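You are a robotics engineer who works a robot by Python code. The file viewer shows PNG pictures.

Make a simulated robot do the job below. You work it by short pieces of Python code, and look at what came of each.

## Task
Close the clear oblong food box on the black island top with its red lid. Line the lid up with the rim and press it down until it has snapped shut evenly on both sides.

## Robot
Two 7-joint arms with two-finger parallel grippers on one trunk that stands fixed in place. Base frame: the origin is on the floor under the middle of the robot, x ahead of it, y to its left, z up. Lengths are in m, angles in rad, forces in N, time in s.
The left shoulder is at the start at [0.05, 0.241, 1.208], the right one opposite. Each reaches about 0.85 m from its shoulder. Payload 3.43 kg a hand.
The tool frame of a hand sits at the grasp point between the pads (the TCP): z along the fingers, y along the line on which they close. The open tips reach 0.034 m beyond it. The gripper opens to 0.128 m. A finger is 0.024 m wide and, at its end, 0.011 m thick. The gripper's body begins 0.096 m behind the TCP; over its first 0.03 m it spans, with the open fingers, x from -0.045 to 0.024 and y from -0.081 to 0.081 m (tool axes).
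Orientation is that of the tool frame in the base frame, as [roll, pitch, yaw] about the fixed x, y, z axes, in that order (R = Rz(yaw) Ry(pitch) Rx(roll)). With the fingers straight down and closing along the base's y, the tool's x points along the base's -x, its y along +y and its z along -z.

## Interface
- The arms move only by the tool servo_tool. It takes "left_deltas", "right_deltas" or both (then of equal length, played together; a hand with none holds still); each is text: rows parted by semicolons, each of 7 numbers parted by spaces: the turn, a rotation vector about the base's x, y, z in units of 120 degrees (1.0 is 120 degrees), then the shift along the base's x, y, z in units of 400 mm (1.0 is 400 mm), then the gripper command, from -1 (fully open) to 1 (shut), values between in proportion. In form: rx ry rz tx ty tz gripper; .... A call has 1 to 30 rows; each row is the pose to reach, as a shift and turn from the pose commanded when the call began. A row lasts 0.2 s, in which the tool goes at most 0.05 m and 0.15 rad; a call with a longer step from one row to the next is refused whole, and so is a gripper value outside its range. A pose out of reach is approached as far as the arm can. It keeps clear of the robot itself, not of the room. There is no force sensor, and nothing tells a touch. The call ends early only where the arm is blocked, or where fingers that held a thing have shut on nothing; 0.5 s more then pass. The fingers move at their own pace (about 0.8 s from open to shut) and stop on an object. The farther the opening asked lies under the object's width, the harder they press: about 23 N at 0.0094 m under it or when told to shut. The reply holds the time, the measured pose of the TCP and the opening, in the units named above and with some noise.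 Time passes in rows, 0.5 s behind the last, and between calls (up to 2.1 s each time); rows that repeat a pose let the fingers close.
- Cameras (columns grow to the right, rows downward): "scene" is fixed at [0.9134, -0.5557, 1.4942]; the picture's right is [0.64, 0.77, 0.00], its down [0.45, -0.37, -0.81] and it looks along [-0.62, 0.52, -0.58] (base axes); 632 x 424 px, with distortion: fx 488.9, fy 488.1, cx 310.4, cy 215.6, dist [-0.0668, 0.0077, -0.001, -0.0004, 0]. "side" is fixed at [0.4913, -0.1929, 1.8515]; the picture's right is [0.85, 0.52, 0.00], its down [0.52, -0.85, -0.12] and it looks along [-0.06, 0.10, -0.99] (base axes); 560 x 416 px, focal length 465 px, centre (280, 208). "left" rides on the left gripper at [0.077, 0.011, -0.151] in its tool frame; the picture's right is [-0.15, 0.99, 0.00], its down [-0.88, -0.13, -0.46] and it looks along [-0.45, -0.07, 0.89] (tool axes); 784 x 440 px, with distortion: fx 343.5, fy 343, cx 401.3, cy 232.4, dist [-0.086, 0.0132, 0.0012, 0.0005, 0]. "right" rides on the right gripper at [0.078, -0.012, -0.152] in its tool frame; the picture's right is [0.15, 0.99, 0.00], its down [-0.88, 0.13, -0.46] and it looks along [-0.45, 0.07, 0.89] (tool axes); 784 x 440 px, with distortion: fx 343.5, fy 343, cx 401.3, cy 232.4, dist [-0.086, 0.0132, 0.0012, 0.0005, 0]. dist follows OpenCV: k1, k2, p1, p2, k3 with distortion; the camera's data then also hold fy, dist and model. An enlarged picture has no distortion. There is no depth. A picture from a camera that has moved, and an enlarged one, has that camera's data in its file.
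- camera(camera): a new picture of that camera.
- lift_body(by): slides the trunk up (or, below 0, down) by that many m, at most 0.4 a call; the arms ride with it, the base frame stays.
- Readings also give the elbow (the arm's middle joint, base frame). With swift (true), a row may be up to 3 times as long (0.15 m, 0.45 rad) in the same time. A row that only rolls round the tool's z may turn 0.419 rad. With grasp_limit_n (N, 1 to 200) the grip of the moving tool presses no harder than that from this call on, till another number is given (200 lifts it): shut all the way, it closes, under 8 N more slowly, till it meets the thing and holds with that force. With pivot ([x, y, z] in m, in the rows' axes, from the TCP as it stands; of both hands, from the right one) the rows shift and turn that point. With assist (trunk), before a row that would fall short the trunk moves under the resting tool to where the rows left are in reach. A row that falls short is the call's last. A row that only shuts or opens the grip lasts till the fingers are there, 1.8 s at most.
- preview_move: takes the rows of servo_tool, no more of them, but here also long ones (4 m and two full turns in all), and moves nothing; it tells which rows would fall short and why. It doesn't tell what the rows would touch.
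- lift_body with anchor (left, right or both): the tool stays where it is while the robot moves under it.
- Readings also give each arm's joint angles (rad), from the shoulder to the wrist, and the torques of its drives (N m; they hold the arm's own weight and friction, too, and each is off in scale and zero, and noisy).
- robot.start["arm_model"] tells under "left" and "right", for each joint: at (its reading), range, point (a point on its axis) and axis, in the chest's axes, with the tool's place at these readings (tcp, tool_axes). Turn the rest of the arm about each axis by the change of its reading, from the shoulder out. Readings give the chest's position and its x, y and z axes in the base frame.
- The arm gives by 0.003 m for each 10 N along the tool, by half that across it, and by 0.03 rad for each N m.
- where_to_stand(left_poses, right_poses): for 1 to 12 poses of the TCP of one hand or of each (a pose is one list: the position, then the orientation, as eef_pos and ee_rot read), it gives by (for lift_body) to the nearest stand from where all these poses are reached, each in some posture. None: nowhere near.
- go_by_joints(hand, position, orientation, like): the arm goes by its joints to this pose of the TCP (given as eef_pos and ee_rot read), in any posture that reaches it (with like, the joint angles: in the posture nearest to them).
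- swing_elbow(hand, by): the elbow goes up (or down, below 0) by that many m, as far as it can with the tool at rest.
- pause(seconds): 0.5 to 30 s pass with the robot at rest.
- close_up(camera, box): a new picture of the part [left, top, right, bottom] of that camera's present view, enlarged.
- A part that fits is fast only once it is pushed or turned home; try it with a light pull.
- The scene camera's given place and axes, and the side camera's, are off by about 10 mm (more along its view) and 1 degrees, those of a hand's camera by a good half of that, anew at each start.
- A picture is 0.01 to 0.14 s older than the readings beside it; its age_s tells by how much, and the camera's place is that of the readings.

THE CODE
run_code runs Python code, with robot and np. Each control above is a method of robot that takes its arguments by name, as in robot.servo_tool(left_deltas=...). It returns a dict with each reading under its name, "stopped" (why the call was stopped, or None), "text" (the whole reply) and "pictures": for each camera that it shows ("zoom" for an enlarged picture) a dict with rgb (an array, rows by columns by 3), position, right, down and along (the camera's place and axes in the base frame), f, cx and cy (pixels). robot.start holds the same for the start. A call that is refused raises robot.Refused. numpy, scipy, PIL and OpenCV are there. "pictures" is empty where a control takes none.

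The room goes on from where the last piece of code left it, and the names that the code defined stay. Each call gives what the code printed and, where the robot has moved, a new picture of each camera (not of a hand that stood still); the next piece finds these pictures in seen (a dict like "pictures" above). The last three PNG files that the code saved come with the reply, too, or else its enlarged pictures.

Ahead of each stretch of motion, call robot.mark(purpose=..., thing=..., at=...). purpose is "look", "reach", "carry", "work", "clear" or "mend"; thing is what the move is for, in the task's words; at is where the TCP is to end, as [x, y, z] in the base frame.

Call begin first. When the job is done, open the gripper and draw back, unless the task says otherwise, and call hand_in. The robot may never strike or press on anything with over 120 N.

Request:
begin()

```text
The code runs in /workdir/runs/start0.
time_s: 0.0
left_eef_pos: [0.3045, -0.0033, 1.2364]
left_ee_rot: [3.142, 0.0, 3.141]
left_opening: 0.1282
left_joint angles: [2.227, 0.215, -1.401, 1.662, -0.888, 1.778, -1.564]
left_joint torques: [9.69, 1.85, 4.48, -3.8, -0.05, 0.04, 0.07]
left_elbow: [0.2926, 0.2889, 1.3987]
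right_eef_pos: [0.3662, -0.3658, 1.1738]
right_ee_rot: [3.142, 0.0, -3.142]
right_opening: 0.1281
right_joint angles: [-0.138, 2.178, 0.421, 1.868, -0.925, 1.604, -2.66]
right_joint torques: [6.48, 7.27, 4.71, -4.78, 0.04, 0.06, 0.04]
right_elbow: [0.093, -0.4895, 1.3863]
trunk travel left (down, up): [-0.379, 0.022]
chest position: [0.0005, -0.0005, 1.2078]
chest axes: [[1.0, 0.0, 0.0], [0.0, 1.0, 0.0], [0.0, 0.0, 1.0]]
at 0 s; pictures: scene, right, left, side
```

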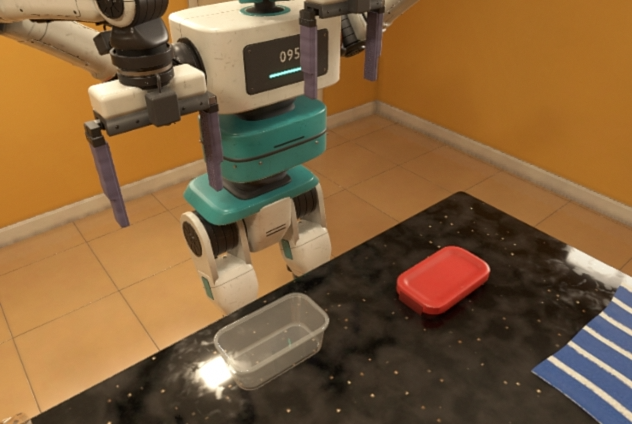

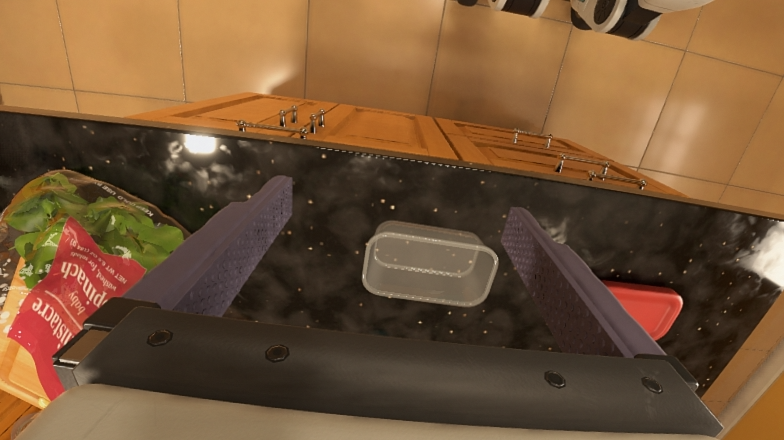

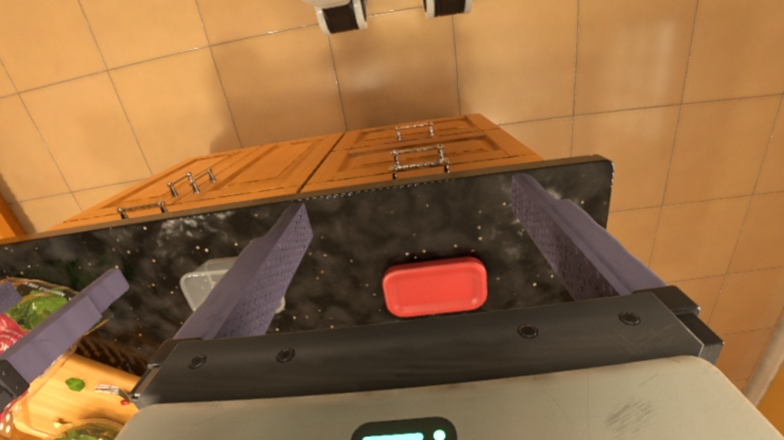

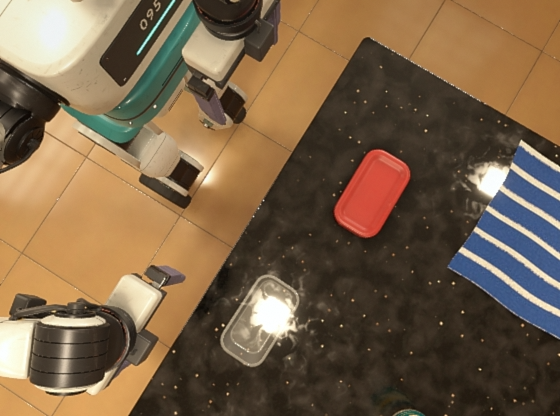

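```python
from PIL import Image
import cv2
print(robot.start.keys())
for k,p in robot.start['pictures'].items():
    print(k,{a:b for a,b in p.items() if a!='rgb'})
print(robot.start['arm_model'])
Z={}
def zoom(name,cam,box):
    r=robot.close_up(camera=cam,box=box)
    p=r['pictures']['zoom']; Z[name]=p
    Image.fromarray(p['rgb']).save(name+'.png')
    print(name,p['rgb'].shape,{a:b for a,b in p.items() if a!='rgb'})
    return p
zoom('sc_lid','scene',[380,225,510,330])
zoom('sc_box','scene',[200,280,345,400])
zoom('sd_lid','side',[315,140,430,250])
```

```text
dict_keys(['stopped', 'text', 'time_s', 'left_eef_pos', 'left_ee_rot', 'left_opening', 'left_joint angles', 'left_joint torques', 'left_elbow', 'right_eef_pos', 'right_ee_rot', 'right_opening', 'right_joint angles', 'right_joint torques', 'right_elbow', 'trunk travel left (down, up)', 'chest position', 'chest axes', 'pictures', 'arm_model'])
scene {'position': array([ 0.9134, -0.5557,  1.4942]), 'right': array([0.6397, 0.7687, 0.    ]), 'down': array([ 0.4477, -0.3726, -0.8128]), 'along': array([-0.6248,  0.5199, -0.5825]), 'f': 488.9, 'cx': 310.4, 'cy': 215.6, 'fy': 488.1, 'dist': array([-0.0668,  0.0077, -0.001 , -0.0004,  0.    ]), 'model': 'radial', 'age_s': 0.048}
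right {'position': array([ 0.2891, -0.3783,  1.325 ]), 'right': array([-1.475e-01,  9.890e-01,  2.000e-04]), 'down': array([0.8806, 0.1313, 0.4554]), 'along': array([ 0.4504,  0.0673, -0.8903]), 'f': 343.5, 'cx': 401.3, 'cy': 232.4, 'fy': 343.0, 'dist': array([-0.086 ,  0.0132,  0.0012,  0.0005,  0.    ]), 'model': 'radial', 'age_s': 0.017}
left {'position': array([0.2282, 0.0083, 1.3869]), 'right': array([1.462e-01, 9.892e-01, 3.000e-04]), 'down': array([ 0.8804, -0.1302,  0.456 ]), 'along': array([ 0.4511, -0.0663, -0.89  ]), 'f': 343.5, 'cx': 401.3, 'cy': 232.4, 'fy': 343.0, 'dist': array([-0.086 ,  0.0132,  0.0012,  0.0005,  0.    ]), 'model': 'radial', 'age_s': 0.023}
side {'position': array([ 0.4913, -0.1929,  1.8515]), 'right': array([0.8528, 0.5222, 0.    ]), 'down': array([ 0.5184, -0.8466, -0.1203]), 'along': array([-0.0628,  0.1026, -0.9927]), 'f': 465.2, 'cx': 280.0, 'cy': 208.0, 'age_s': 0.034}
{'left': {'at': [2.22617, 0.21433, -1.40167, 1.6612, -0.88907, 1.77814, -1.56347], 'range': [[-1.15192, 2.96706], [-0.40143, 2.56563], [-2.56563, 2.56563], [0.03491, 2.51327], [-2.86234, 2.86234], [-2.00713, 2.00713], [-3.00197, 3.00197]], 'point': [[0.05, 0.1768, 0.0], [0.05, 0.2412, 0.0], [0.122, 0.2609, 0.0554], [0.2914, 0.2878, 0.1898], [0.3063, 0.1964, 0.222], [0.305, -0.0032, 0.2641], [0.305, -0.0032, 0.2091]], 'axis': [[0.0, -1.0, 0.0], [-0.6095, 0.0, 0.7928], [-0.7747, -0.2128, -0.5955], [0.6292, -0.1645, -0.7597], [0.0066, 0.9784, -0.2065], [1.0, -0.0067, 0.0001], [-0.0001, 0.0006, 1.0]], 'slides': [False, False, False, False, False, False, False], 'tcp': [0.305, -0.0033, 0.0281], 'tool_axes': [[-1.0, -0.0006, -0.0001], [-0.0006, 1.0, -0.0006], [0.0001, -0.0006, -1.0]]}, 'right': {'at': [-0.13701, 2.17869, 0.42115, 1.86715, -0.92433, 1.60413, -2.65988], 'range':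 [[-1.15192, 2.96706], [-0.40143, 2.56563], [-2.56563, 2.56563], [0.03491, 2.51327], [-2.86234, 2.86234], [-2.00713, 2.00713], [-3.00197, 3.00197]], 'point': [[0.05, -0.1767, 0.0], [0.05, -0.2411, 0.0], [0.0573, -0.3175, 0.0526], [0.0932, -0.491, 0.1795], [0.1853, -0.4608, 0.1948], [0.3659, -0.3664, 0.2016], [0.3659, -0.3664, 0.1466]], 'axis': [[0.0, -1.0, 0.0], [-0.9906, 0.0, 0.1366], [0.078, -0.8209, 0.5657], [-0.3026, 0.5212, 0.798], [0.8857, 0.463, 0.0334], [-0.4633, 0.8862, 0.0003], [-0.0001, 0.0003, -1.0]], 'slides': [False, False, False, False, False, False, False], 'tcp': [0.3659, -0.3663, -0.0344], 'tool_axes': [[-1.0, 0.0, 0.0001], [0.0, 1.0, 0.0003], [-0.0001, 0.0003, -1.0]]}}
sc_lid (421, 632, 3) {'position': array([ 0.9134, -0.5557,  1.4942]), 'right': array([0.6397, 0.7687, 0.    ]), 'down': array([ 0.4477, -0.3726, -0.8128]), 'along': array([-0.6248,  0.5199, -0.5825]), 'f': 1923.2, 'cx': -220.2, 'cy': -37.2, 'age_s': 0.048}
sc_box (421, 632, 3) {'position': array([ 0.9134, -0.5557,  1.4942]), 'right': array([0.6397, 0.7687, 0.    ]), 'down': array([ 0.4477, -0.3726, -0.8128]), 'along': array([-0.6248,  0.5199, -0.5825]), 'f': 1677.6, 'cx': 447.8, 'cy': -221.8, 'age_s': 0.048}
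sd_lid (416, 560, 3) {'position': array([ 0.4913, -0.1929,  1.8515]), 'right': array([0.8528, 0.5222, 0.    ]), 'down': array([ 0.5184, -0.8466, -0.1203]), 'along': array([-0.0628,  0.1026, -0.9927]), 'f': 1759.3, 'cx': -69.8, 'cy': 257.2, 'age_s': 0.034}
at 0 s; pictures: sc_lid.png, sc_box.png, sd_lid.png
```

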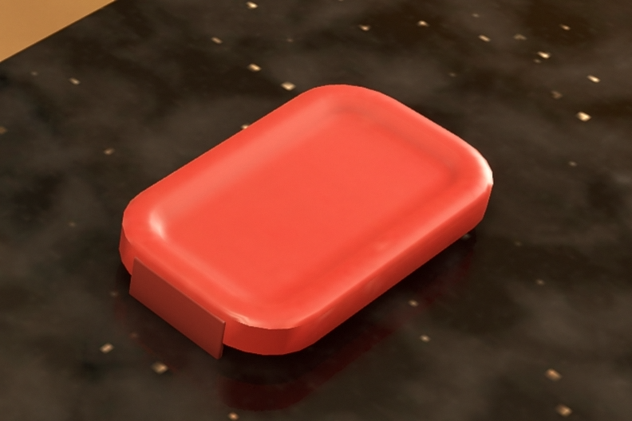

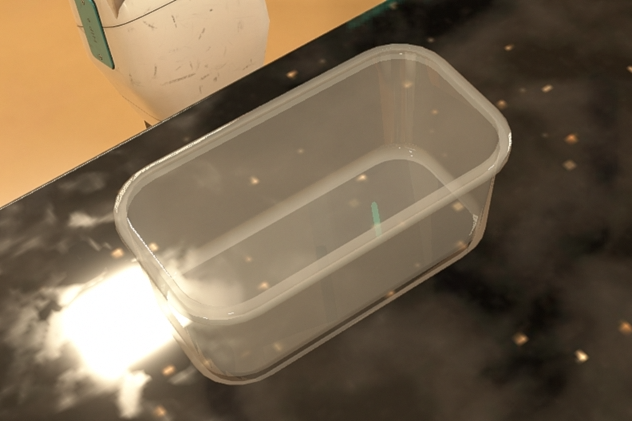

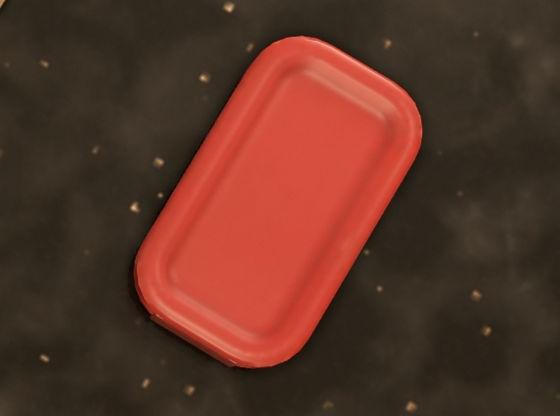

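```python
zoom('sd_box','side',[205,265,320,375])
zoom('l_lid','left',[370,240,500,335])
zoom('r_box','right',[345,205,515,320])
```

```text
sd_box (416, 560, 3) {'position': array([ 0.4913, -0.1929,  1.8515]), 'right': array([0.8528, 0.5222, 0.    ]), 'down': array([ 0.5184, -0.8466, -0.1203]), 'along': array([-0.0628,  0.1026, -0.9927]), 'f': 1759.3, 'cx': 346.2, 'cy': -215.6, 'age_s': 0.034}
l_lid (443, 784, 3) {'position': array([0.2282, 0.0083, 1.3869]), 'right': array([1.462e-01, 9.892e-01, 3.000e-04]), 'down': array([ 0.8804, -0.1302,  0.456 ]), 'along': array([ 0.4511, -0.0663, -0.89  ]), 'f': 1579.8, 'cx': 234.5, 'cy': -35.3, 'age_s': 0.023}
r_box (443, 784, 3) {'position': array([ 0.2891, -0.3783,  1.325 ]), 'right': array([-1.475e-01,  9.890e-01,  2.000e-04]), 'down': array([0.8806, 0.1313, 0.4554]), 'along': array([ 0.4504,  0.0673, -0.8903]), 'f': 1304.8, 'cx': 280.8, 'cy': 105.5, 'age_s': 0.017}
at 0 s; pictures: sd_box.png, l_lid.png, r_box.png
```

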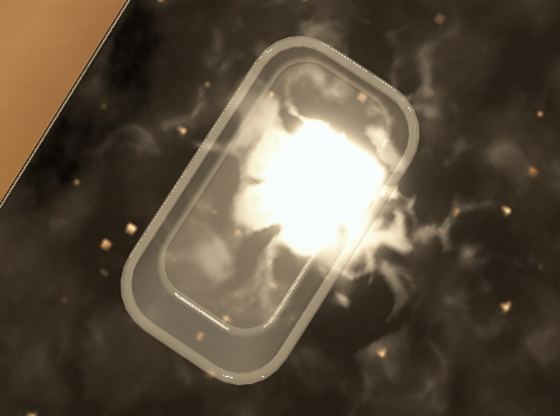

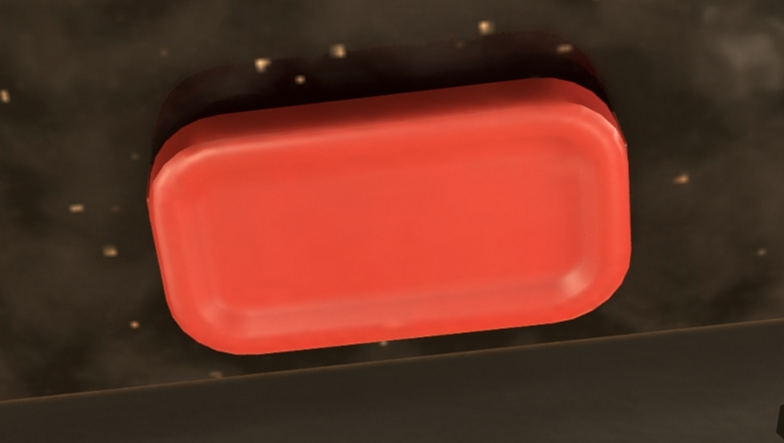

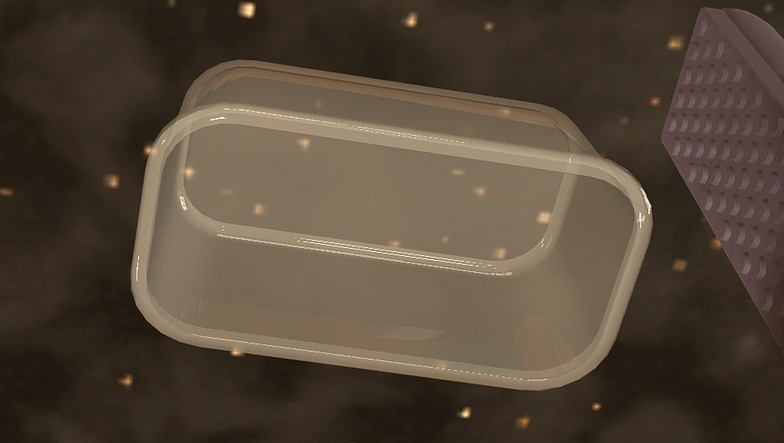

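```python
from scipy.spatial.transform import Rotation as Rot
from scipy.optimize import least_squares
def camR(p):
    R=np.array([p['right'],p['down'],p['along']],float)
    U,S,Vt=np.linalg.svd(R); return U@Vt
def Kof(p): return np.array([[p['f'],0,p['cx']],[0,p.get('fy',p['f']),p['cy']],[0,0,1.]])
def norm_pts(p,uv):
    uv=np.array(uv,float).reshape(-1,1,2)
    d=np.array(p['dist'],float) if 'dist' in p and p['dist'] is not None else np.zeros(5)
    return cv2.undistortPointsIter(uv,Kof(p),d,None,None,(3,50,1e-9)).reshape(-1,2)
def rays(p,uv):
    n=norm_pts(p,uv); d=np.c_[n,np.ones(len(n))]@camR(p)
    return d/np.linalg.norm(d,axis=1)[:,None]
def proj(p,X):
    X=np.array(X,float).reshape(-1,3); c=(X-p['position'])@camR(p).T
    x=c[:,0]/c[:,2]; y=c[:,1]/c[:,2]
    if 'dist' in p and p['dist'] is not None:
        k1,k2,p1,p2,k3=p['dist']; r2=x*x+y*y; g=1+k1*r2+k2*r2**2+k3*r2**3
        x,y=x*g+2*p1*x*y+p2*(r2+2*x*x), y*g+p1*(r2+2*y*y)+2*p2*x*y
    return np.c_[p['f']*x+p['cx'],p.get('fy',p['f'])*y+p['cy']]
def onz(p,uv,z):
    d=rays(p,uv); t=(z-p['position'][2])/d[:,2]; return p['position']+d*t[:,None]
def tri(obs):
    A=np.zeros((3,3));b=np.zeros(3)
    for p,uv in obs:
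        d=rays(p,[uv])[0];M=np.eye(3)-np.outer(d,d);A+=M;b+=M@p['position']
    X=np.linalg.solve(A,b)
    return X,[np.round(proj(p,X)[0]-uv,1) for p,uv in obs]
np.set_printoptions(precision=4,suppress=True,linewidth=160)
S=robot.start['pictures']
print('corner',tri([(S['scene'],(461,192)),(S['side'],(367,38)),(S['left'],(611,161))]))
print('speck',tri([(Z['sc_lid'],(288,86)),(Z['sd_lid'],(205,77)),(Z['l_lid'],(486,27))]))
print('lid',tri([(Z['sc_lid'],(308,205)),(Z['sd_lid'],(279,201)),(Z['l_lid'],(395,232))]))
print('box',tri([(Z['sc_box'],(315,180)),(Z['sd_box'],(270,210)),(Z['r_box'],(388,250))]))
```

```text
corner (array([0.4049, 0.3178, 0.8836]), [array([-1.5, -0.9]), array([1.1, 5.3]), array([ 6.6, -2.7])])
speck (array([0.5137, 0.0669, 0.9133]), [array([-38.,   6.]), array([9.8, 4.6]), array([36.3, 18.1])])
lid (array([0.5799, 0.0208, 0.9194]), [array([-3.9, -7. ]), array([ 0.8, 13.5]), array([14.5, -6.3])])
box (array([ 0.5191, -0.3034,  0.9591]), [array([-9. , -1.7]), array([7.7, 8.4]), array([13.3, -7. ])])
at 0 s; pictures: none, as the robot has not moved
```

```python
def rect(p,z,x0,x1,y0,y1,res):
    xs=np.arange(x0,x1,res); ys=np.arange(y0,y1,res)
    Y,X=np.meshgrid(ys,xs)
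    P=np.c_[X.ravel(),Y.ravel(),np.full(X.size,z)]
    uv=proj(p,P).astype(np.float32)
    return cv2.remap(p['rgb'],uv[:,0].reshape(X.shape),uv[:,1].reshape(X.shape),cv2.INTER_LINEAR)
def tiles(cam,x0,y0,x1,y1,w,h):
    out=[]
    for y in np.arange(y0,y1-h*0.2,h*0.85):
        for x in np.arange(x0,x1-w*0.2,w*0.85):
            xx=min(x,x1-w);yy=min(y,y1-h)
            out.append(robot.close_up(camera=cam,box=[int(xx),int(yy),int(xx+w),int(yy+h)])['pictures']['zoom'])
    return out
T={}
T['scene']=tiles('scene',60,185,632,424,180,120)
T['side']=tiles('side',130,30,560,416,160,120)
T['left']=tiles('left',100,150,620,345,196,110)
T['right']=tiles('right',100,110,784,380,196,110)
print({k:len(v) for k,v in T.items()})
def mosaic(ts,z,ext=(0.38,0.85,-0.6,0.35),res=0.001):
    out=None
    for p in ts:
        r=rect(p,z,*ext,res)
        m=cv2.erode((r.sum(2)>0).astype(np.uint8),np.ones((3,3)))>0
        if out is None: out=np.zeros_like(r)
        out[m]=r[m]
    return out
M={k:mosaic(v,0.90) for k,v in T.items()}
Image.fromarray(np.vstack([M['scene'],M['side']])).save('m1.png')
Image.fromarray(np.vstack([M['left'],M['right']])).save('m2.png')
```

```text
{'scene': 12, 'side': 12, 'left': 6, 'right': 12}
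at 0 s; pictures: m1.png, m2.png
```

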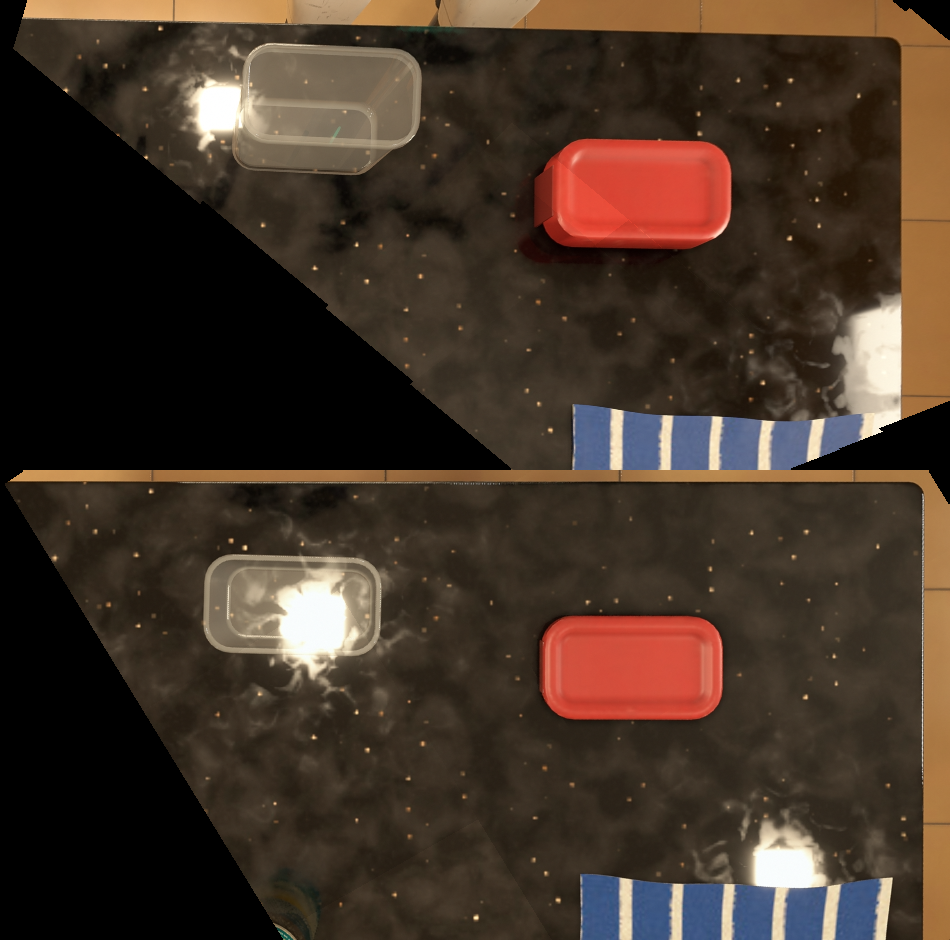

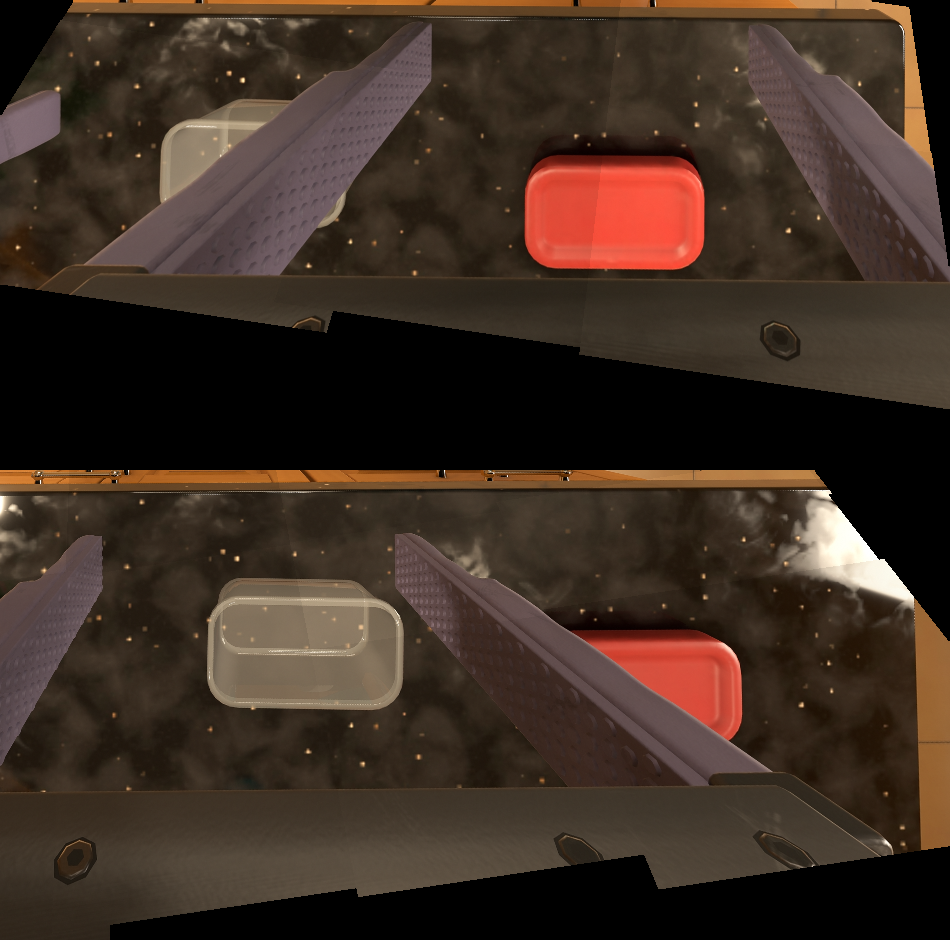

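```python
from scipy import ndimage as ndi
from scipy.spatial import cKDTree
def specks(img,ext,res,thr=22):
    g=img.astype(float).mean(2); s=0.001/res
    dog=ndi.gaussian_filter(g,1.2*s)-ndi.gaussian_filter(g,4*s)
    med=cv2.medianBlur(img,int(15*s)//2*2+1).astype(float)
    ok=(med.max(2)<110)&(med.mean(2)>8)&(med[...,2]<med[...,1]+1)&(med[...,0]<med[...,1]*1.8+5)
    ok=ndi.binary_erosion(ok,iterations=int(5*s))
    mx=(dog==ndi.maximum_filter(dog,int(7*s)))&(dog>thr*0.5)&ok
    out=[]
    r=int(4*s)
    for i,j in zip(*np.nonzero(mx)):
        if i<r or j<r or i>=g.shape[0]-r or j>=g.shape[1]-r: continue
        w=np.clip(dog[i-r:i+r+1,j-r:j+r+1]-0.3*dog[i,j],0,None); c=ndi.center_of_mass(w)
        out.append([ext[0]+(i-r+c[0])*res,ext[2]+(j-r+c[1])*res,dog[i,j]])
    return np.array(out)
ext=(0.38,0.85,-0.6,0.35)
SP={k:specks(M[k],ext,0.001) for k in M}
print({k:len(v) for k,v in SP.items()})
def match(A,B,rad=0.035,tol=0.002,it=4000,seed=0):
    rng=np.random.default_rng(seed); tb=cKDTree(B)
    c=[(i,j) for i in range(len(A)) for j in tb.query_ball_point(A[i],rad)]
    c=np.array(c); best=(0,None)
    a=A[:,0]+1j*A[:,1]; b=B[:,0]+1j*B[:,1]
    for _ in range(it):
        (i,j),(k,l)=c[rng.integers(len(c),size=2)]
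        if abs(a[i]-a[k])<0.05: continue
        s=(b[j]-b[l])/(a[i]-a[k])
        if abs(s-1)>0.08: continue
        q=(a-a[i])*s+b[j]; d,n=tb.query(np.c_[q.real,q.imag])
        if (d<tol*1.5).sum()>best[0]: best=((d<tol*1.5).sum(),(d<tol*1.5),n)
    m,n=best[1],best[2]
    for t in (2,2,1.5,1,1):
        H,_=cv2.findHomography(A[m],B[n[m]],0)
        q=cv2.perspectiveTransform(A[None],H)[0]; d,n=tb.query(q); m=d<tol*t
    return np.nonzero(m)[0],n[m],d[m]
MT={}
for k in ['scene','left','right']:
    i,j,d=match(SP[k][:,:2].copy(),SP['side'][:,:2].copy()); MT[k]=(i,j); print(k,len(i),d.mean())
```

```text
{'scene': 125, 'side': 143, 'left': 144, 'right': 169}
scene 79 0.0001415905624979994
left 51 0.00019036803404319085
right 56 0.00010473015214523304
at 0 s; pictures: none, as the robot has not moved
```

```python
def corr(p,c):
    # c: rotvec (cam frame), translation (cam frame)
    R=camR(p); q=dict(p)
    R2=Rot.from_rotvec(c[:3]).as_matrix()@R
    q['right'],q['down'],q['along']=R2; q['position']=p['position']+c[3:6]@R
    return q
cams=['scene','side','left','right']
ids=sorted(set(np.concatenate([MT[k][1] for k in MT]))); idx={j:n for n,j in enumerate(ids)}
def pin(p):
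    q={a:p[a] for a in ['position','right','down','along']}; q.update(f=1000.,cx=0.,cy=0.); return q
OBS={}
for k in cams:
    if k=='side': i=np.array(ids); j=i
    else: i,j=MT[k]
    P=np.c_[SP[k][i,:2],np.full(len(i),0.9)]
    OBS[k]=(pin(T[k][0]),np.array([idx[a] for a in j]),proj(pin(T[k][0]),P))
sig={'scene':[.01]*3+[.006,.006,.01],'side':[.01]*3+[.006,.006,.01],'left':[.0055]*3+[.0035,.0035,.005],'right':[.0055]*3+[.0035,.0035,.005]}
def res(x):
    z=x[24];P=np.c_[x[25:].reshape(-1,2),np.full(len(ids),z)];r=[]
    for n,k in enumerate(cams):
        c=x[6*n:6*n+6];p,j,uv=OBS[k]
        r.append(((proj(corr(p,c),P[j])-uv)/0.3).ravel()); r.append(c/np.array(sig[k]))
    return np.concatenate(r)
x0=np.r_[np.zeros(24),0.9,SP['side'][ids,:2].ravel()]
s=least_squares(res,x0,x_scale=0.01,loss='soft_l1',f_scale=2)
C={k:s.x[6*n:6*n+6] for n,k in enumerate(cams)}; zt=s.x[24]; PT=s.x[25:].reshape(-1,2)
cov=np.linalg.inv(s.jac.T@s.jac)
print(C,zt,np.sqrt(np.diag(cov))[:27],np.sqrt(np.mean(s.fun**2)))
for k in T: print(k,[ (t['position']) for t in T[k][:3]])
def cz(n,k): return corr(Z[n],C[k])
print('lid',tri([(cz('sc_lid','scene'),(308,205)),(cz('sd_lid','side'),(279,201)),(cz('l_lid','left'),(395,232))]))
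print('box',tri([(cz('sc_box','scene'),(315,180)),(cz('sd_box','side'),(270,210)),(cz('r_box','right'),(388,250))]))
zoom('sc_rf','scene',[70,90,250,240])
zoom('sc_lf','scene',[270,0,420,110])
zoom('sc_tab','scene',[385,275,445,325])
```

```text
{'scene': array([-0.0119,  0.0166,  0.0043,  0.0006,  0.0016, -0.0137]), 'side': array([ 0.0076,  0.001 , -0.0023, -0.0032,  0.0026,  0.0145]), 'left': array([-0.0001,  0.0035,  0.0051, -0.0005,  0.0006, -0.0075]), 'right': array([-0.013 , -0.0023, -0.0106,  0.0024, -0.0003,  0.0039])} 0.9074371917450095 [0.0004 0.003  0.0021 0.0033 0.0038 0.0066 0.0013 0.0011 0.0036 0.0026 0.0026 0.006  0.0007 0.0017 0.0032 0.0028 0.0025 0.0037 0.0005 0.0017 0.0032 0.0028
 0.0024 0.0034 0.0047 0.0026 0.0033] 0.5336502350053507
scene [array([ 0.9134, -0.5557,  1.4942]), array([ 0.9134, -0.5557,  1.4942]), array([ 0.9134, -0.5557,  1.4942])]
side [array([ 0.4913, -0.1929,  1.8515]), array([ 0.4913, -0.1929,  1.8515]), array([ 0.4913, -0.1929,  1.8515])]
left [array([0.2282, 0.0083, 1.3869]), array([0.2282, 0.0083, 1.3869]), array([0.2282, 0.0083, 1.3869])]
right [array([ 0.2891, -0.3783,  1.325 ]), array([ 0.2891, -0.3783,  1.325 ]), array([ 0.2891, -0.3783,  1.325 ])]
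lid (array([0.5749, 0.0123, 0.9288]), [array([ 2.4, -1.3]), array([ 1.2, -0.2]), array([-4., -3.])])
box (array([ 0.5132, -0.3078,  0.962 ]), [array([ 1. , -1.1]), array([ 0.6, -1.2]), array([-3.6, -0.6])])
sc_rf (421, 632, 3) {'position': array([ 0.9134, -0.5557,  1.4942]), 'right': array([0.6397, 0.7687, 0.    ]), 'down': array([ 0.4477, -0.3726, -0.8128]), 'along': array([-0.6248,  0.5199, -0.5825]), 'f': 1345.2, 'cx': 736.4, 'cy': 352.6, 'age_s': 0.048}
sc_lf (421, 632, 3) {'position': array([ 0.9134, -0.5557,  1.4942]), 'right': array([0.6397, 0.7687, 0.    ]), 'down': array([ 0.4477, -0.3726, -0.8128]), 'along': array([-0.6248,  0.5199, -0.5825]), 'f': 1819.8, 'cx': 184.6, 'cy': 816.1, 'age_s': 0.048}
sc_tab (421, 632, 3) {'position': array([ 0.9134, -0.5557,  1.4942]), 'right': array([0.6397, 0.7687, 0.    ]), 'down': array([ 0.4477, -0.3726, -0.8128]), 'along': array([-0.6248,  0.5199, -0.5825]), 'f': 4047.1, 'cx': -556.2, 'cy': -494.5, 'age_s': 0.048}
at 0 s; pictures: sc_rf.png, sc_lf.png, sc_tab.png
```

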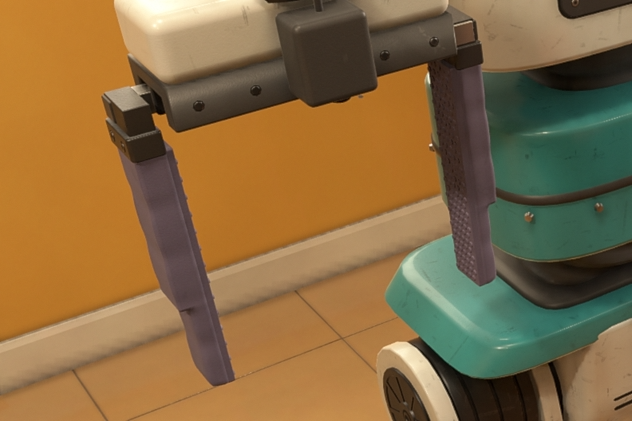

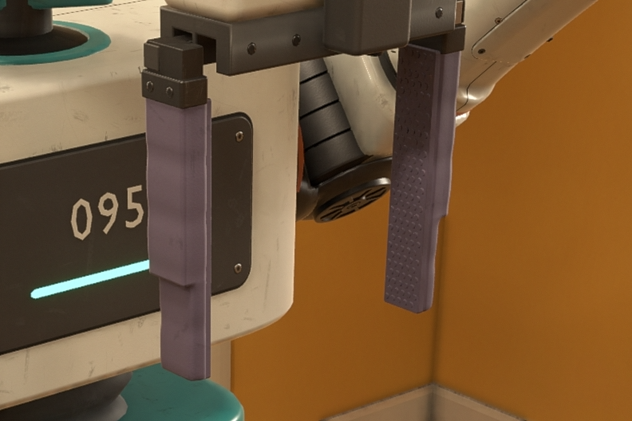

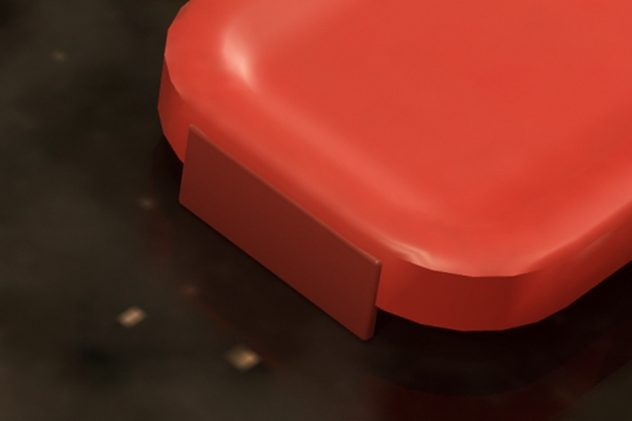

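```python
def pose(r,h): return np.array(r[h+'_eef_pos']),Rot.from_euler('xyz',r[h+'_ee_rot']).as_matrix()
def tipc(r,h):
    t,R=pose(r,h);o=r[h+'_opening']/2;out=[]
    for sy in(-1,1):
        out.append(np.array([[-.012,sy*o,.034],[.012,sy*o,.034],[.012,sy*(o+.011),.034],[-.012,sy*(o+.011),.034]])@R.T+t)
    return out
def draw(p,curves,name,sc=1,col=[(0,255,0),(0,255,255),(255,255,0),(255,0,255),(80,80,255)]):
    im=cv2.resize(p['rgb'],None,fx=sc,fy=sc,interpolation=cv2.INTER_CUBIC).copy()
    for n,c in enumerate(curves):
        uv=(proj(p,c)+0.5)*sc-0.5
        cv2.polylines(im,[np.round(uv*16).astype(np.int32)],True,col[n%len(col)],1,cv2.LINE_AA,4)
    if name: Image.fromarray(im).save(name)
    return im
r0=robot.start
def zq(name,cam,box):
    p=robot.close_up(camera=cam,box=[int(b) for b in box])['pictures']['zoom']; Z[name]=p; return p
ims=[]
for n,b,h in [('a',[95,195,145,235],'right'),('b',[190,160,240,200],'right'),('c',[285,70,335,110],'left'),('d',[345,55,395,95],'left')]:
    zq('tip'+n,'scene',b); ims.append(draw(cz('tip'+n,'scene'),tipc(r0,h),None))
Image.fromarray(np.vstack([np.hstack(ims[:2]),np.hstack(ims[2:])])).save('t1.png')
ims=[]
for n,b,h in [('e',[260,185,340,255],'left'),('f',[480,160,560,230],'left'),('g',[245,165,325,235],'right'),('h',[480,195,560,265],'right')]:
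    zq('tip'+n,h,b); ims.append(draw(cz('tip'+n,h),tipc(r0,h),None))
Image.fromarray(np.vstack([np.hstack(ims[:2]),np.hstack(ims[2:])])).save('t2.png')
ims=[]
for n,b,h in [('i',[140,250,200,300],'right'),('j',[185,85,245,135],'left')]:
    zq('tip'+n,'side',b); ims.append(draw(cz('tip'+n,'side'),tipc(r0,h),None))
Image.fromarray(np.hstack(ims)).save('t3.png')
```

```text
at 0 s; pictures: t1.png, t2.png, t3.png
```

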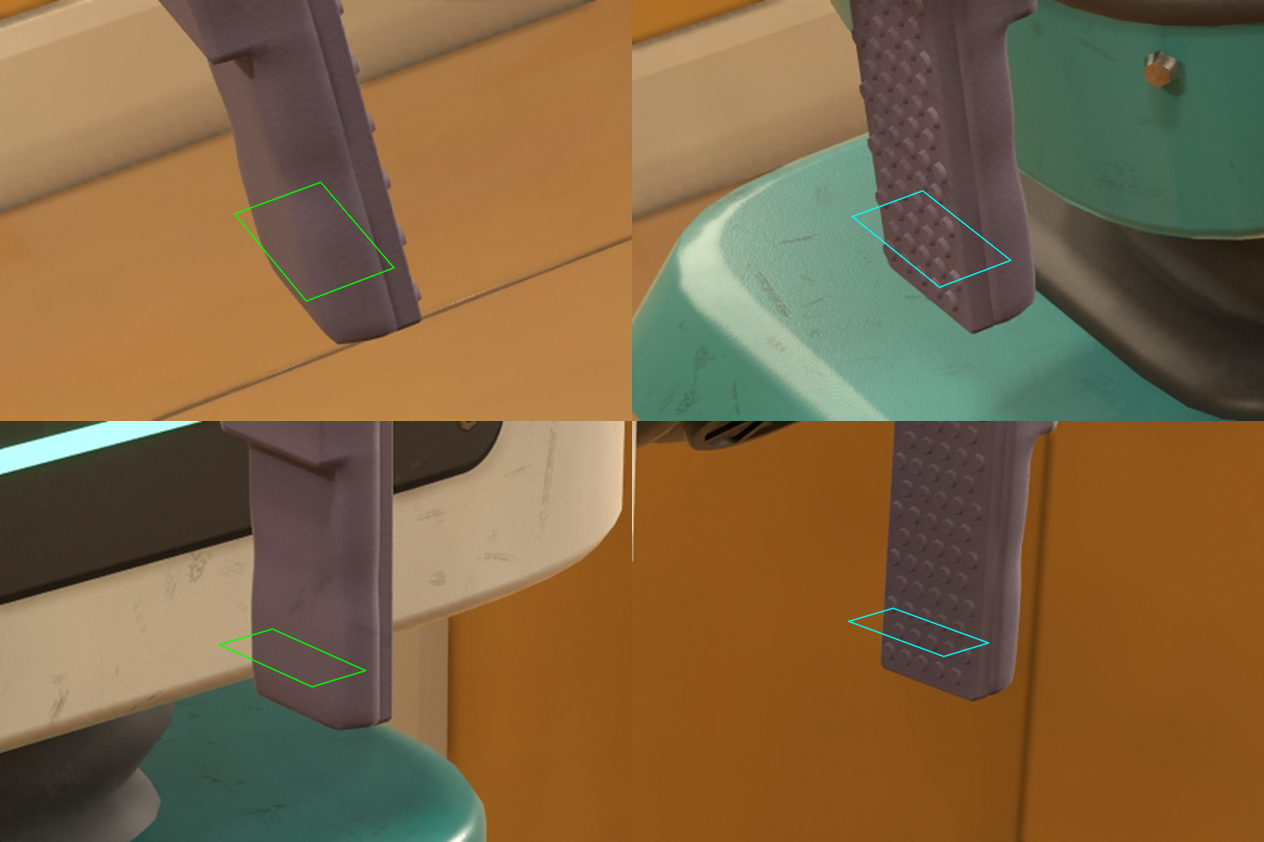

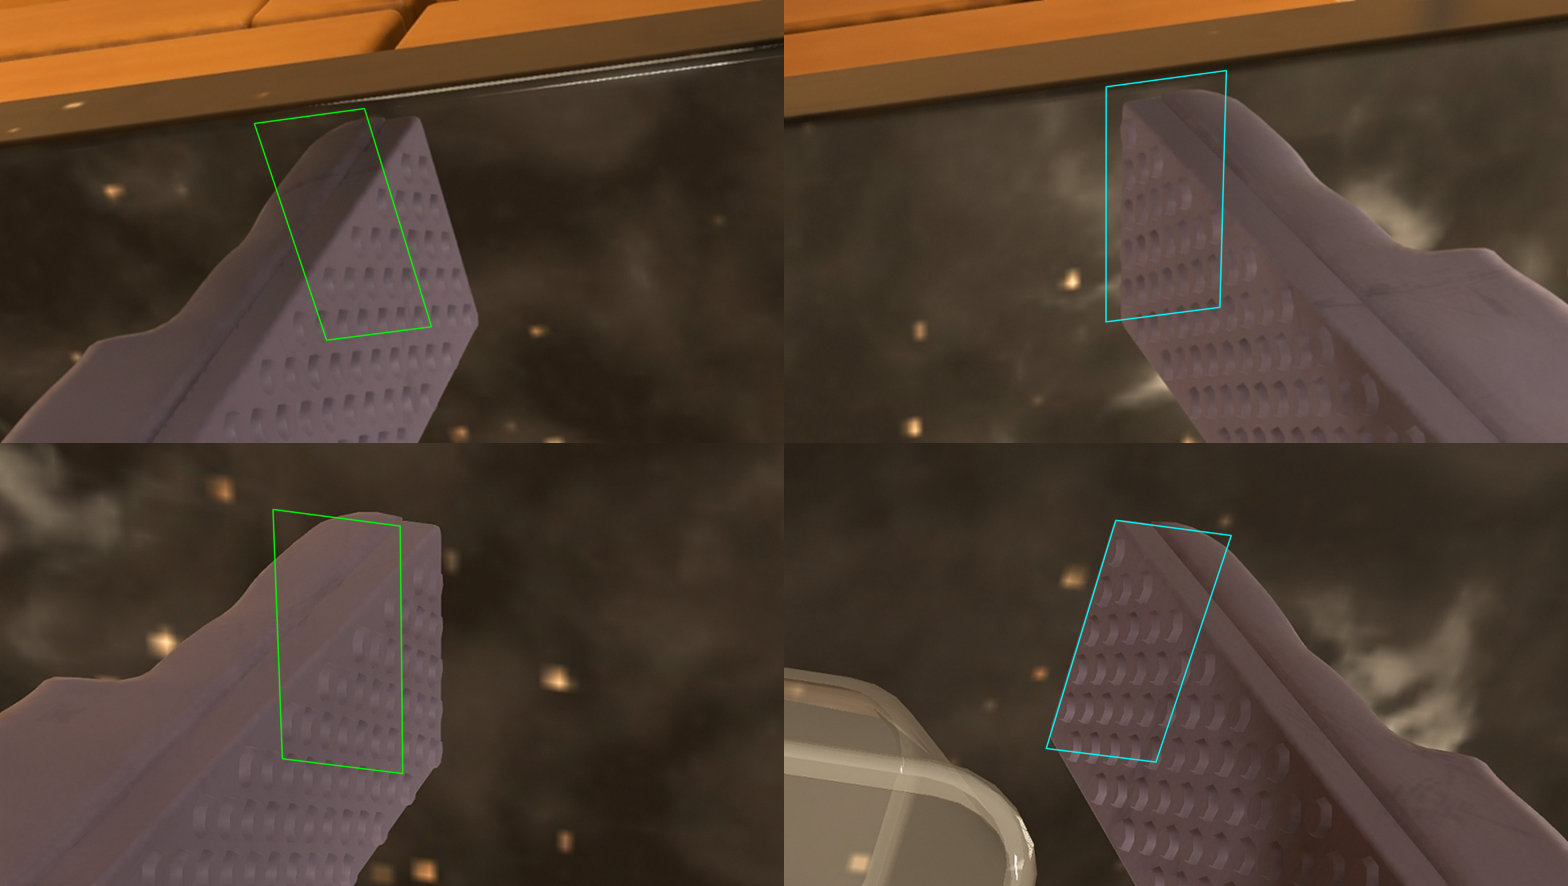

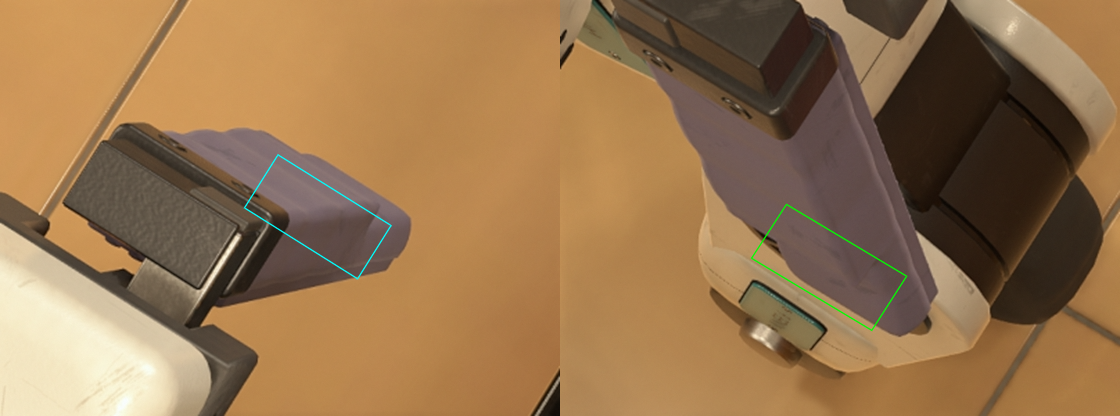

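```python
FO=[('a','scene','right',-1,-1,(422,321)),('b','scene','right',1,-1,(341,333)),('b','scene','right',1,1,(253,263)),
('c','scene','left',-1,-1,(392,300)),('d','scene','left',1,-1,(341,280)),('d','scene','left',1,1,(249,245)),
('e','left','left',-1,1,(418,116)),('e','left','left',-1,-1,(479,324)),('f','left','left',1,1,(339,102)),('f','left','left',1,-1,(339,324)),
('g','right','right',-1,1,(440,83)),('g','right','right',-1,-1,(440,322)),('h','right','right',1,1,(335,78)),('h','right','right',1,-1,(268,300)),
('i','side','right',1,-1,(386,270)),('j','side','left',-1,-1,(377,295))]
def fres(x,e):
    r=[]
    for n,k,h,sy,sx,uv in FO:
        t,R=pose(r0,h); c=x[6*cams.index(k):][:6]
        X=t+R@np.array([sx*(0.0115+e[0]),sy*(0.0641+e[1]),0.034+e[2]])
        if k!=h: X=X+e[3:6] if h=='left' else X+e[6:9]
        r.append((proj(corr(Z['tip'+n],c),X)[0]-uv)/2.0)
    return np.concatenate(r)
def res2(x):
    e=x[-9:]
    return np.r_[res(x[:-9]),fres(x,e),e/0.0005]
s2=least_squares(res2,np.r_[s.x,np.zeros(9)],x_scale=0.01,loss='soft_l1',f_scale=2)
C={k:s2.x[6*n:6*n+6] for n,k in enumerate(cams)}; zt=s2.x[24]; PT=s2.x[25:-9].reshape(-1,2)
cov=np.linalg.inv(s2.jac.T@s2.jac)
print(C,zt,np.sqrt(np.diag(cov))[:27],s2.x[-9:]); print(fres(s2.x,s2.x[-9:])*2)
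print('lid',tri([(cz('sc_lid','scene'),(308,205)),(cz('sd_lid','side'),(279,201)),(cz('l_lid','left'),(395,232))]))
print('box',tri([(cz('sc_box','scene'),(315,180)),(cz('sd_box','side'),(270,210)),(cz('r_box','right'),(388,250))]))
```

```text
{'scene': array([-0.0119,  0.0201,  0.0069, -0.0005, -0.005 , -0.0163]), 'side': array([ 0.0074,  0.0017,  0.002 , -0.0068,  0.0018,  0.0079]), 'left': array([-0.    ,  0.0012,  0.009 , -0.0045,  0.0006, -0.0154]), 'right': array([-0.0131, -0.0045, -0.0067, -0.    ,  0.0005, -0.0036])} 0.9147662189804505 [0.0004 0.0007 0.0004 0.0006 0.0006 0.0006 0.001  0.0008 0.0007 0.0008 0.0009 0.0007 0.0006 0.0005 0.0006 0.0002 0.0003 0.0006 0.0004 0.0004 0.0006 0.0001
 0.0003 0.0006 0.0006 0.0002 0.0002] [ 0.0005  0.0008  0.0001  0.0005 -0.0002 -0.0003 -0.0002 -0.0004 -0.0001]
[-0.7323 -0.9857  0.1488  1.0475  1.6536 -0.3185 -1.2792 -0.5179  1.054   0.4689 -1.6668 -0.3984 -1.0132 -2.7416 -1.1149 -1.0801  1.7431  0.2736 -0.4489
  3.076   1.1067  1.1779  0.2931 -0.252  -0.6122  1.3321 -1.6288 -1.7493  0.0976  0.1826  1.0071 -1.8127]
lid (array([0.5705, 0.0106, 0.9362]), [array([ 2.4, -1.3]), array([ 1.2, -0.2]), array([-4., -3.])])
box (array([ 0.5104, -0.3096,  0.9693]), [array([ 1. , -1.1]), array([ 0.6, -1.2]), array([-3.6, -0.5])])
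at 0 s; pictures: none, as the robot has not moved
```

```python
def rr(a,b,r,z,n=6):
    # a: half length (y), b: half width (x)
    out=[]
    for k,(sx,sy) in enumerate([(1,1),(-1,1),(-1,-1),(1,-1)]):
        th=np.linspace(0,np.pi/2,n+1)+k*np.pi/2
        out.append(np.c_[sx*(b-r)+r*np.cos(th),sy*(a-r)+r*np.sin(th),np.full(n+1,z)])
    return np.vstack(out)
def place(P,c,yaw): return P@Rot.from_euler('z',yaw).as_matrix().T+c
def redmask(p):
    im=p['rgb'].astype(float); sc=im[...,0]-im[...,1]
    m=(sc>50)&(im[...,0]>1.5*im[...,1])&(im[...,1]-im[...,2]<0.3*sc+5)
    l,n=ndi.label(m); m=l==(1+np.argmax(ndi.sum(m,l,range(1,n+1))))
    return ndi.binary_fill_holes(m)
ang=np.linspace(0,2*np.pi,90,endpoint=False); D=np.c_[np.cos(ang),np.sin(ang)]
def supp(m):
    v,u=np.nonzero(m^ndi.binary_erosion(m)); return (np.c_[u,v]@D.T).max(0)+0.3
def lidparts(q):
    a,b,r,z0,z1,d,z2,tw,tt,zb=q
    tab=lambda s:np.array([[-tw,s*(a+tt),zb],[tw,s*(a+tt),zb],[tw,s*(a+tt),z1],[-tw,s*(a+tt),z1]])
    return [rr(a,b,r,z0),rr(a,b,r,z1),rr(a-d,b-d,r-d,z2),tab(1),tab(-1)]
V=[cz('sc_lid','scene'),cz('sd_lid','side'),cz('l_lid','left')]
SU=[supp(redmask(p)) for p in V]
q0=np.array([.087,.05,.028,.006,.02,.004,.023,.026,.002,0.0])
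def f(x):
    P=place(np.vstack(lidparts(x[3:])),[x[0],x[1],zt],x[2])
    return np.concatenate([(proj(p,P)@D.T).max(0)-su for p,su in zip(V,SU)]+[(x[3:]-q0)/0.003])
sl=least_squares(f,np.r_[.5705,.0106,0,q0],x_scale=0.01,loss='soft_l1'); print(sl.x,np.std(sl.fun))
LID=sl.x
for n,p in enumerate(V): draw(p,[place(P,[LID[0],LID[1],zt],LID[2]) for P in lidparts(LID[3:])],f'f{n}.png',2)
```

```text
[ 0.5696  0.0104  0.0024  0.0853  0.0492  0.0302  0.0102  0.025   0.004   0.023   0.0238 -0.0004  0.0006] 1.0197128756149842
at 0 s; pictures: f0.png, f1.png, f2.png
```

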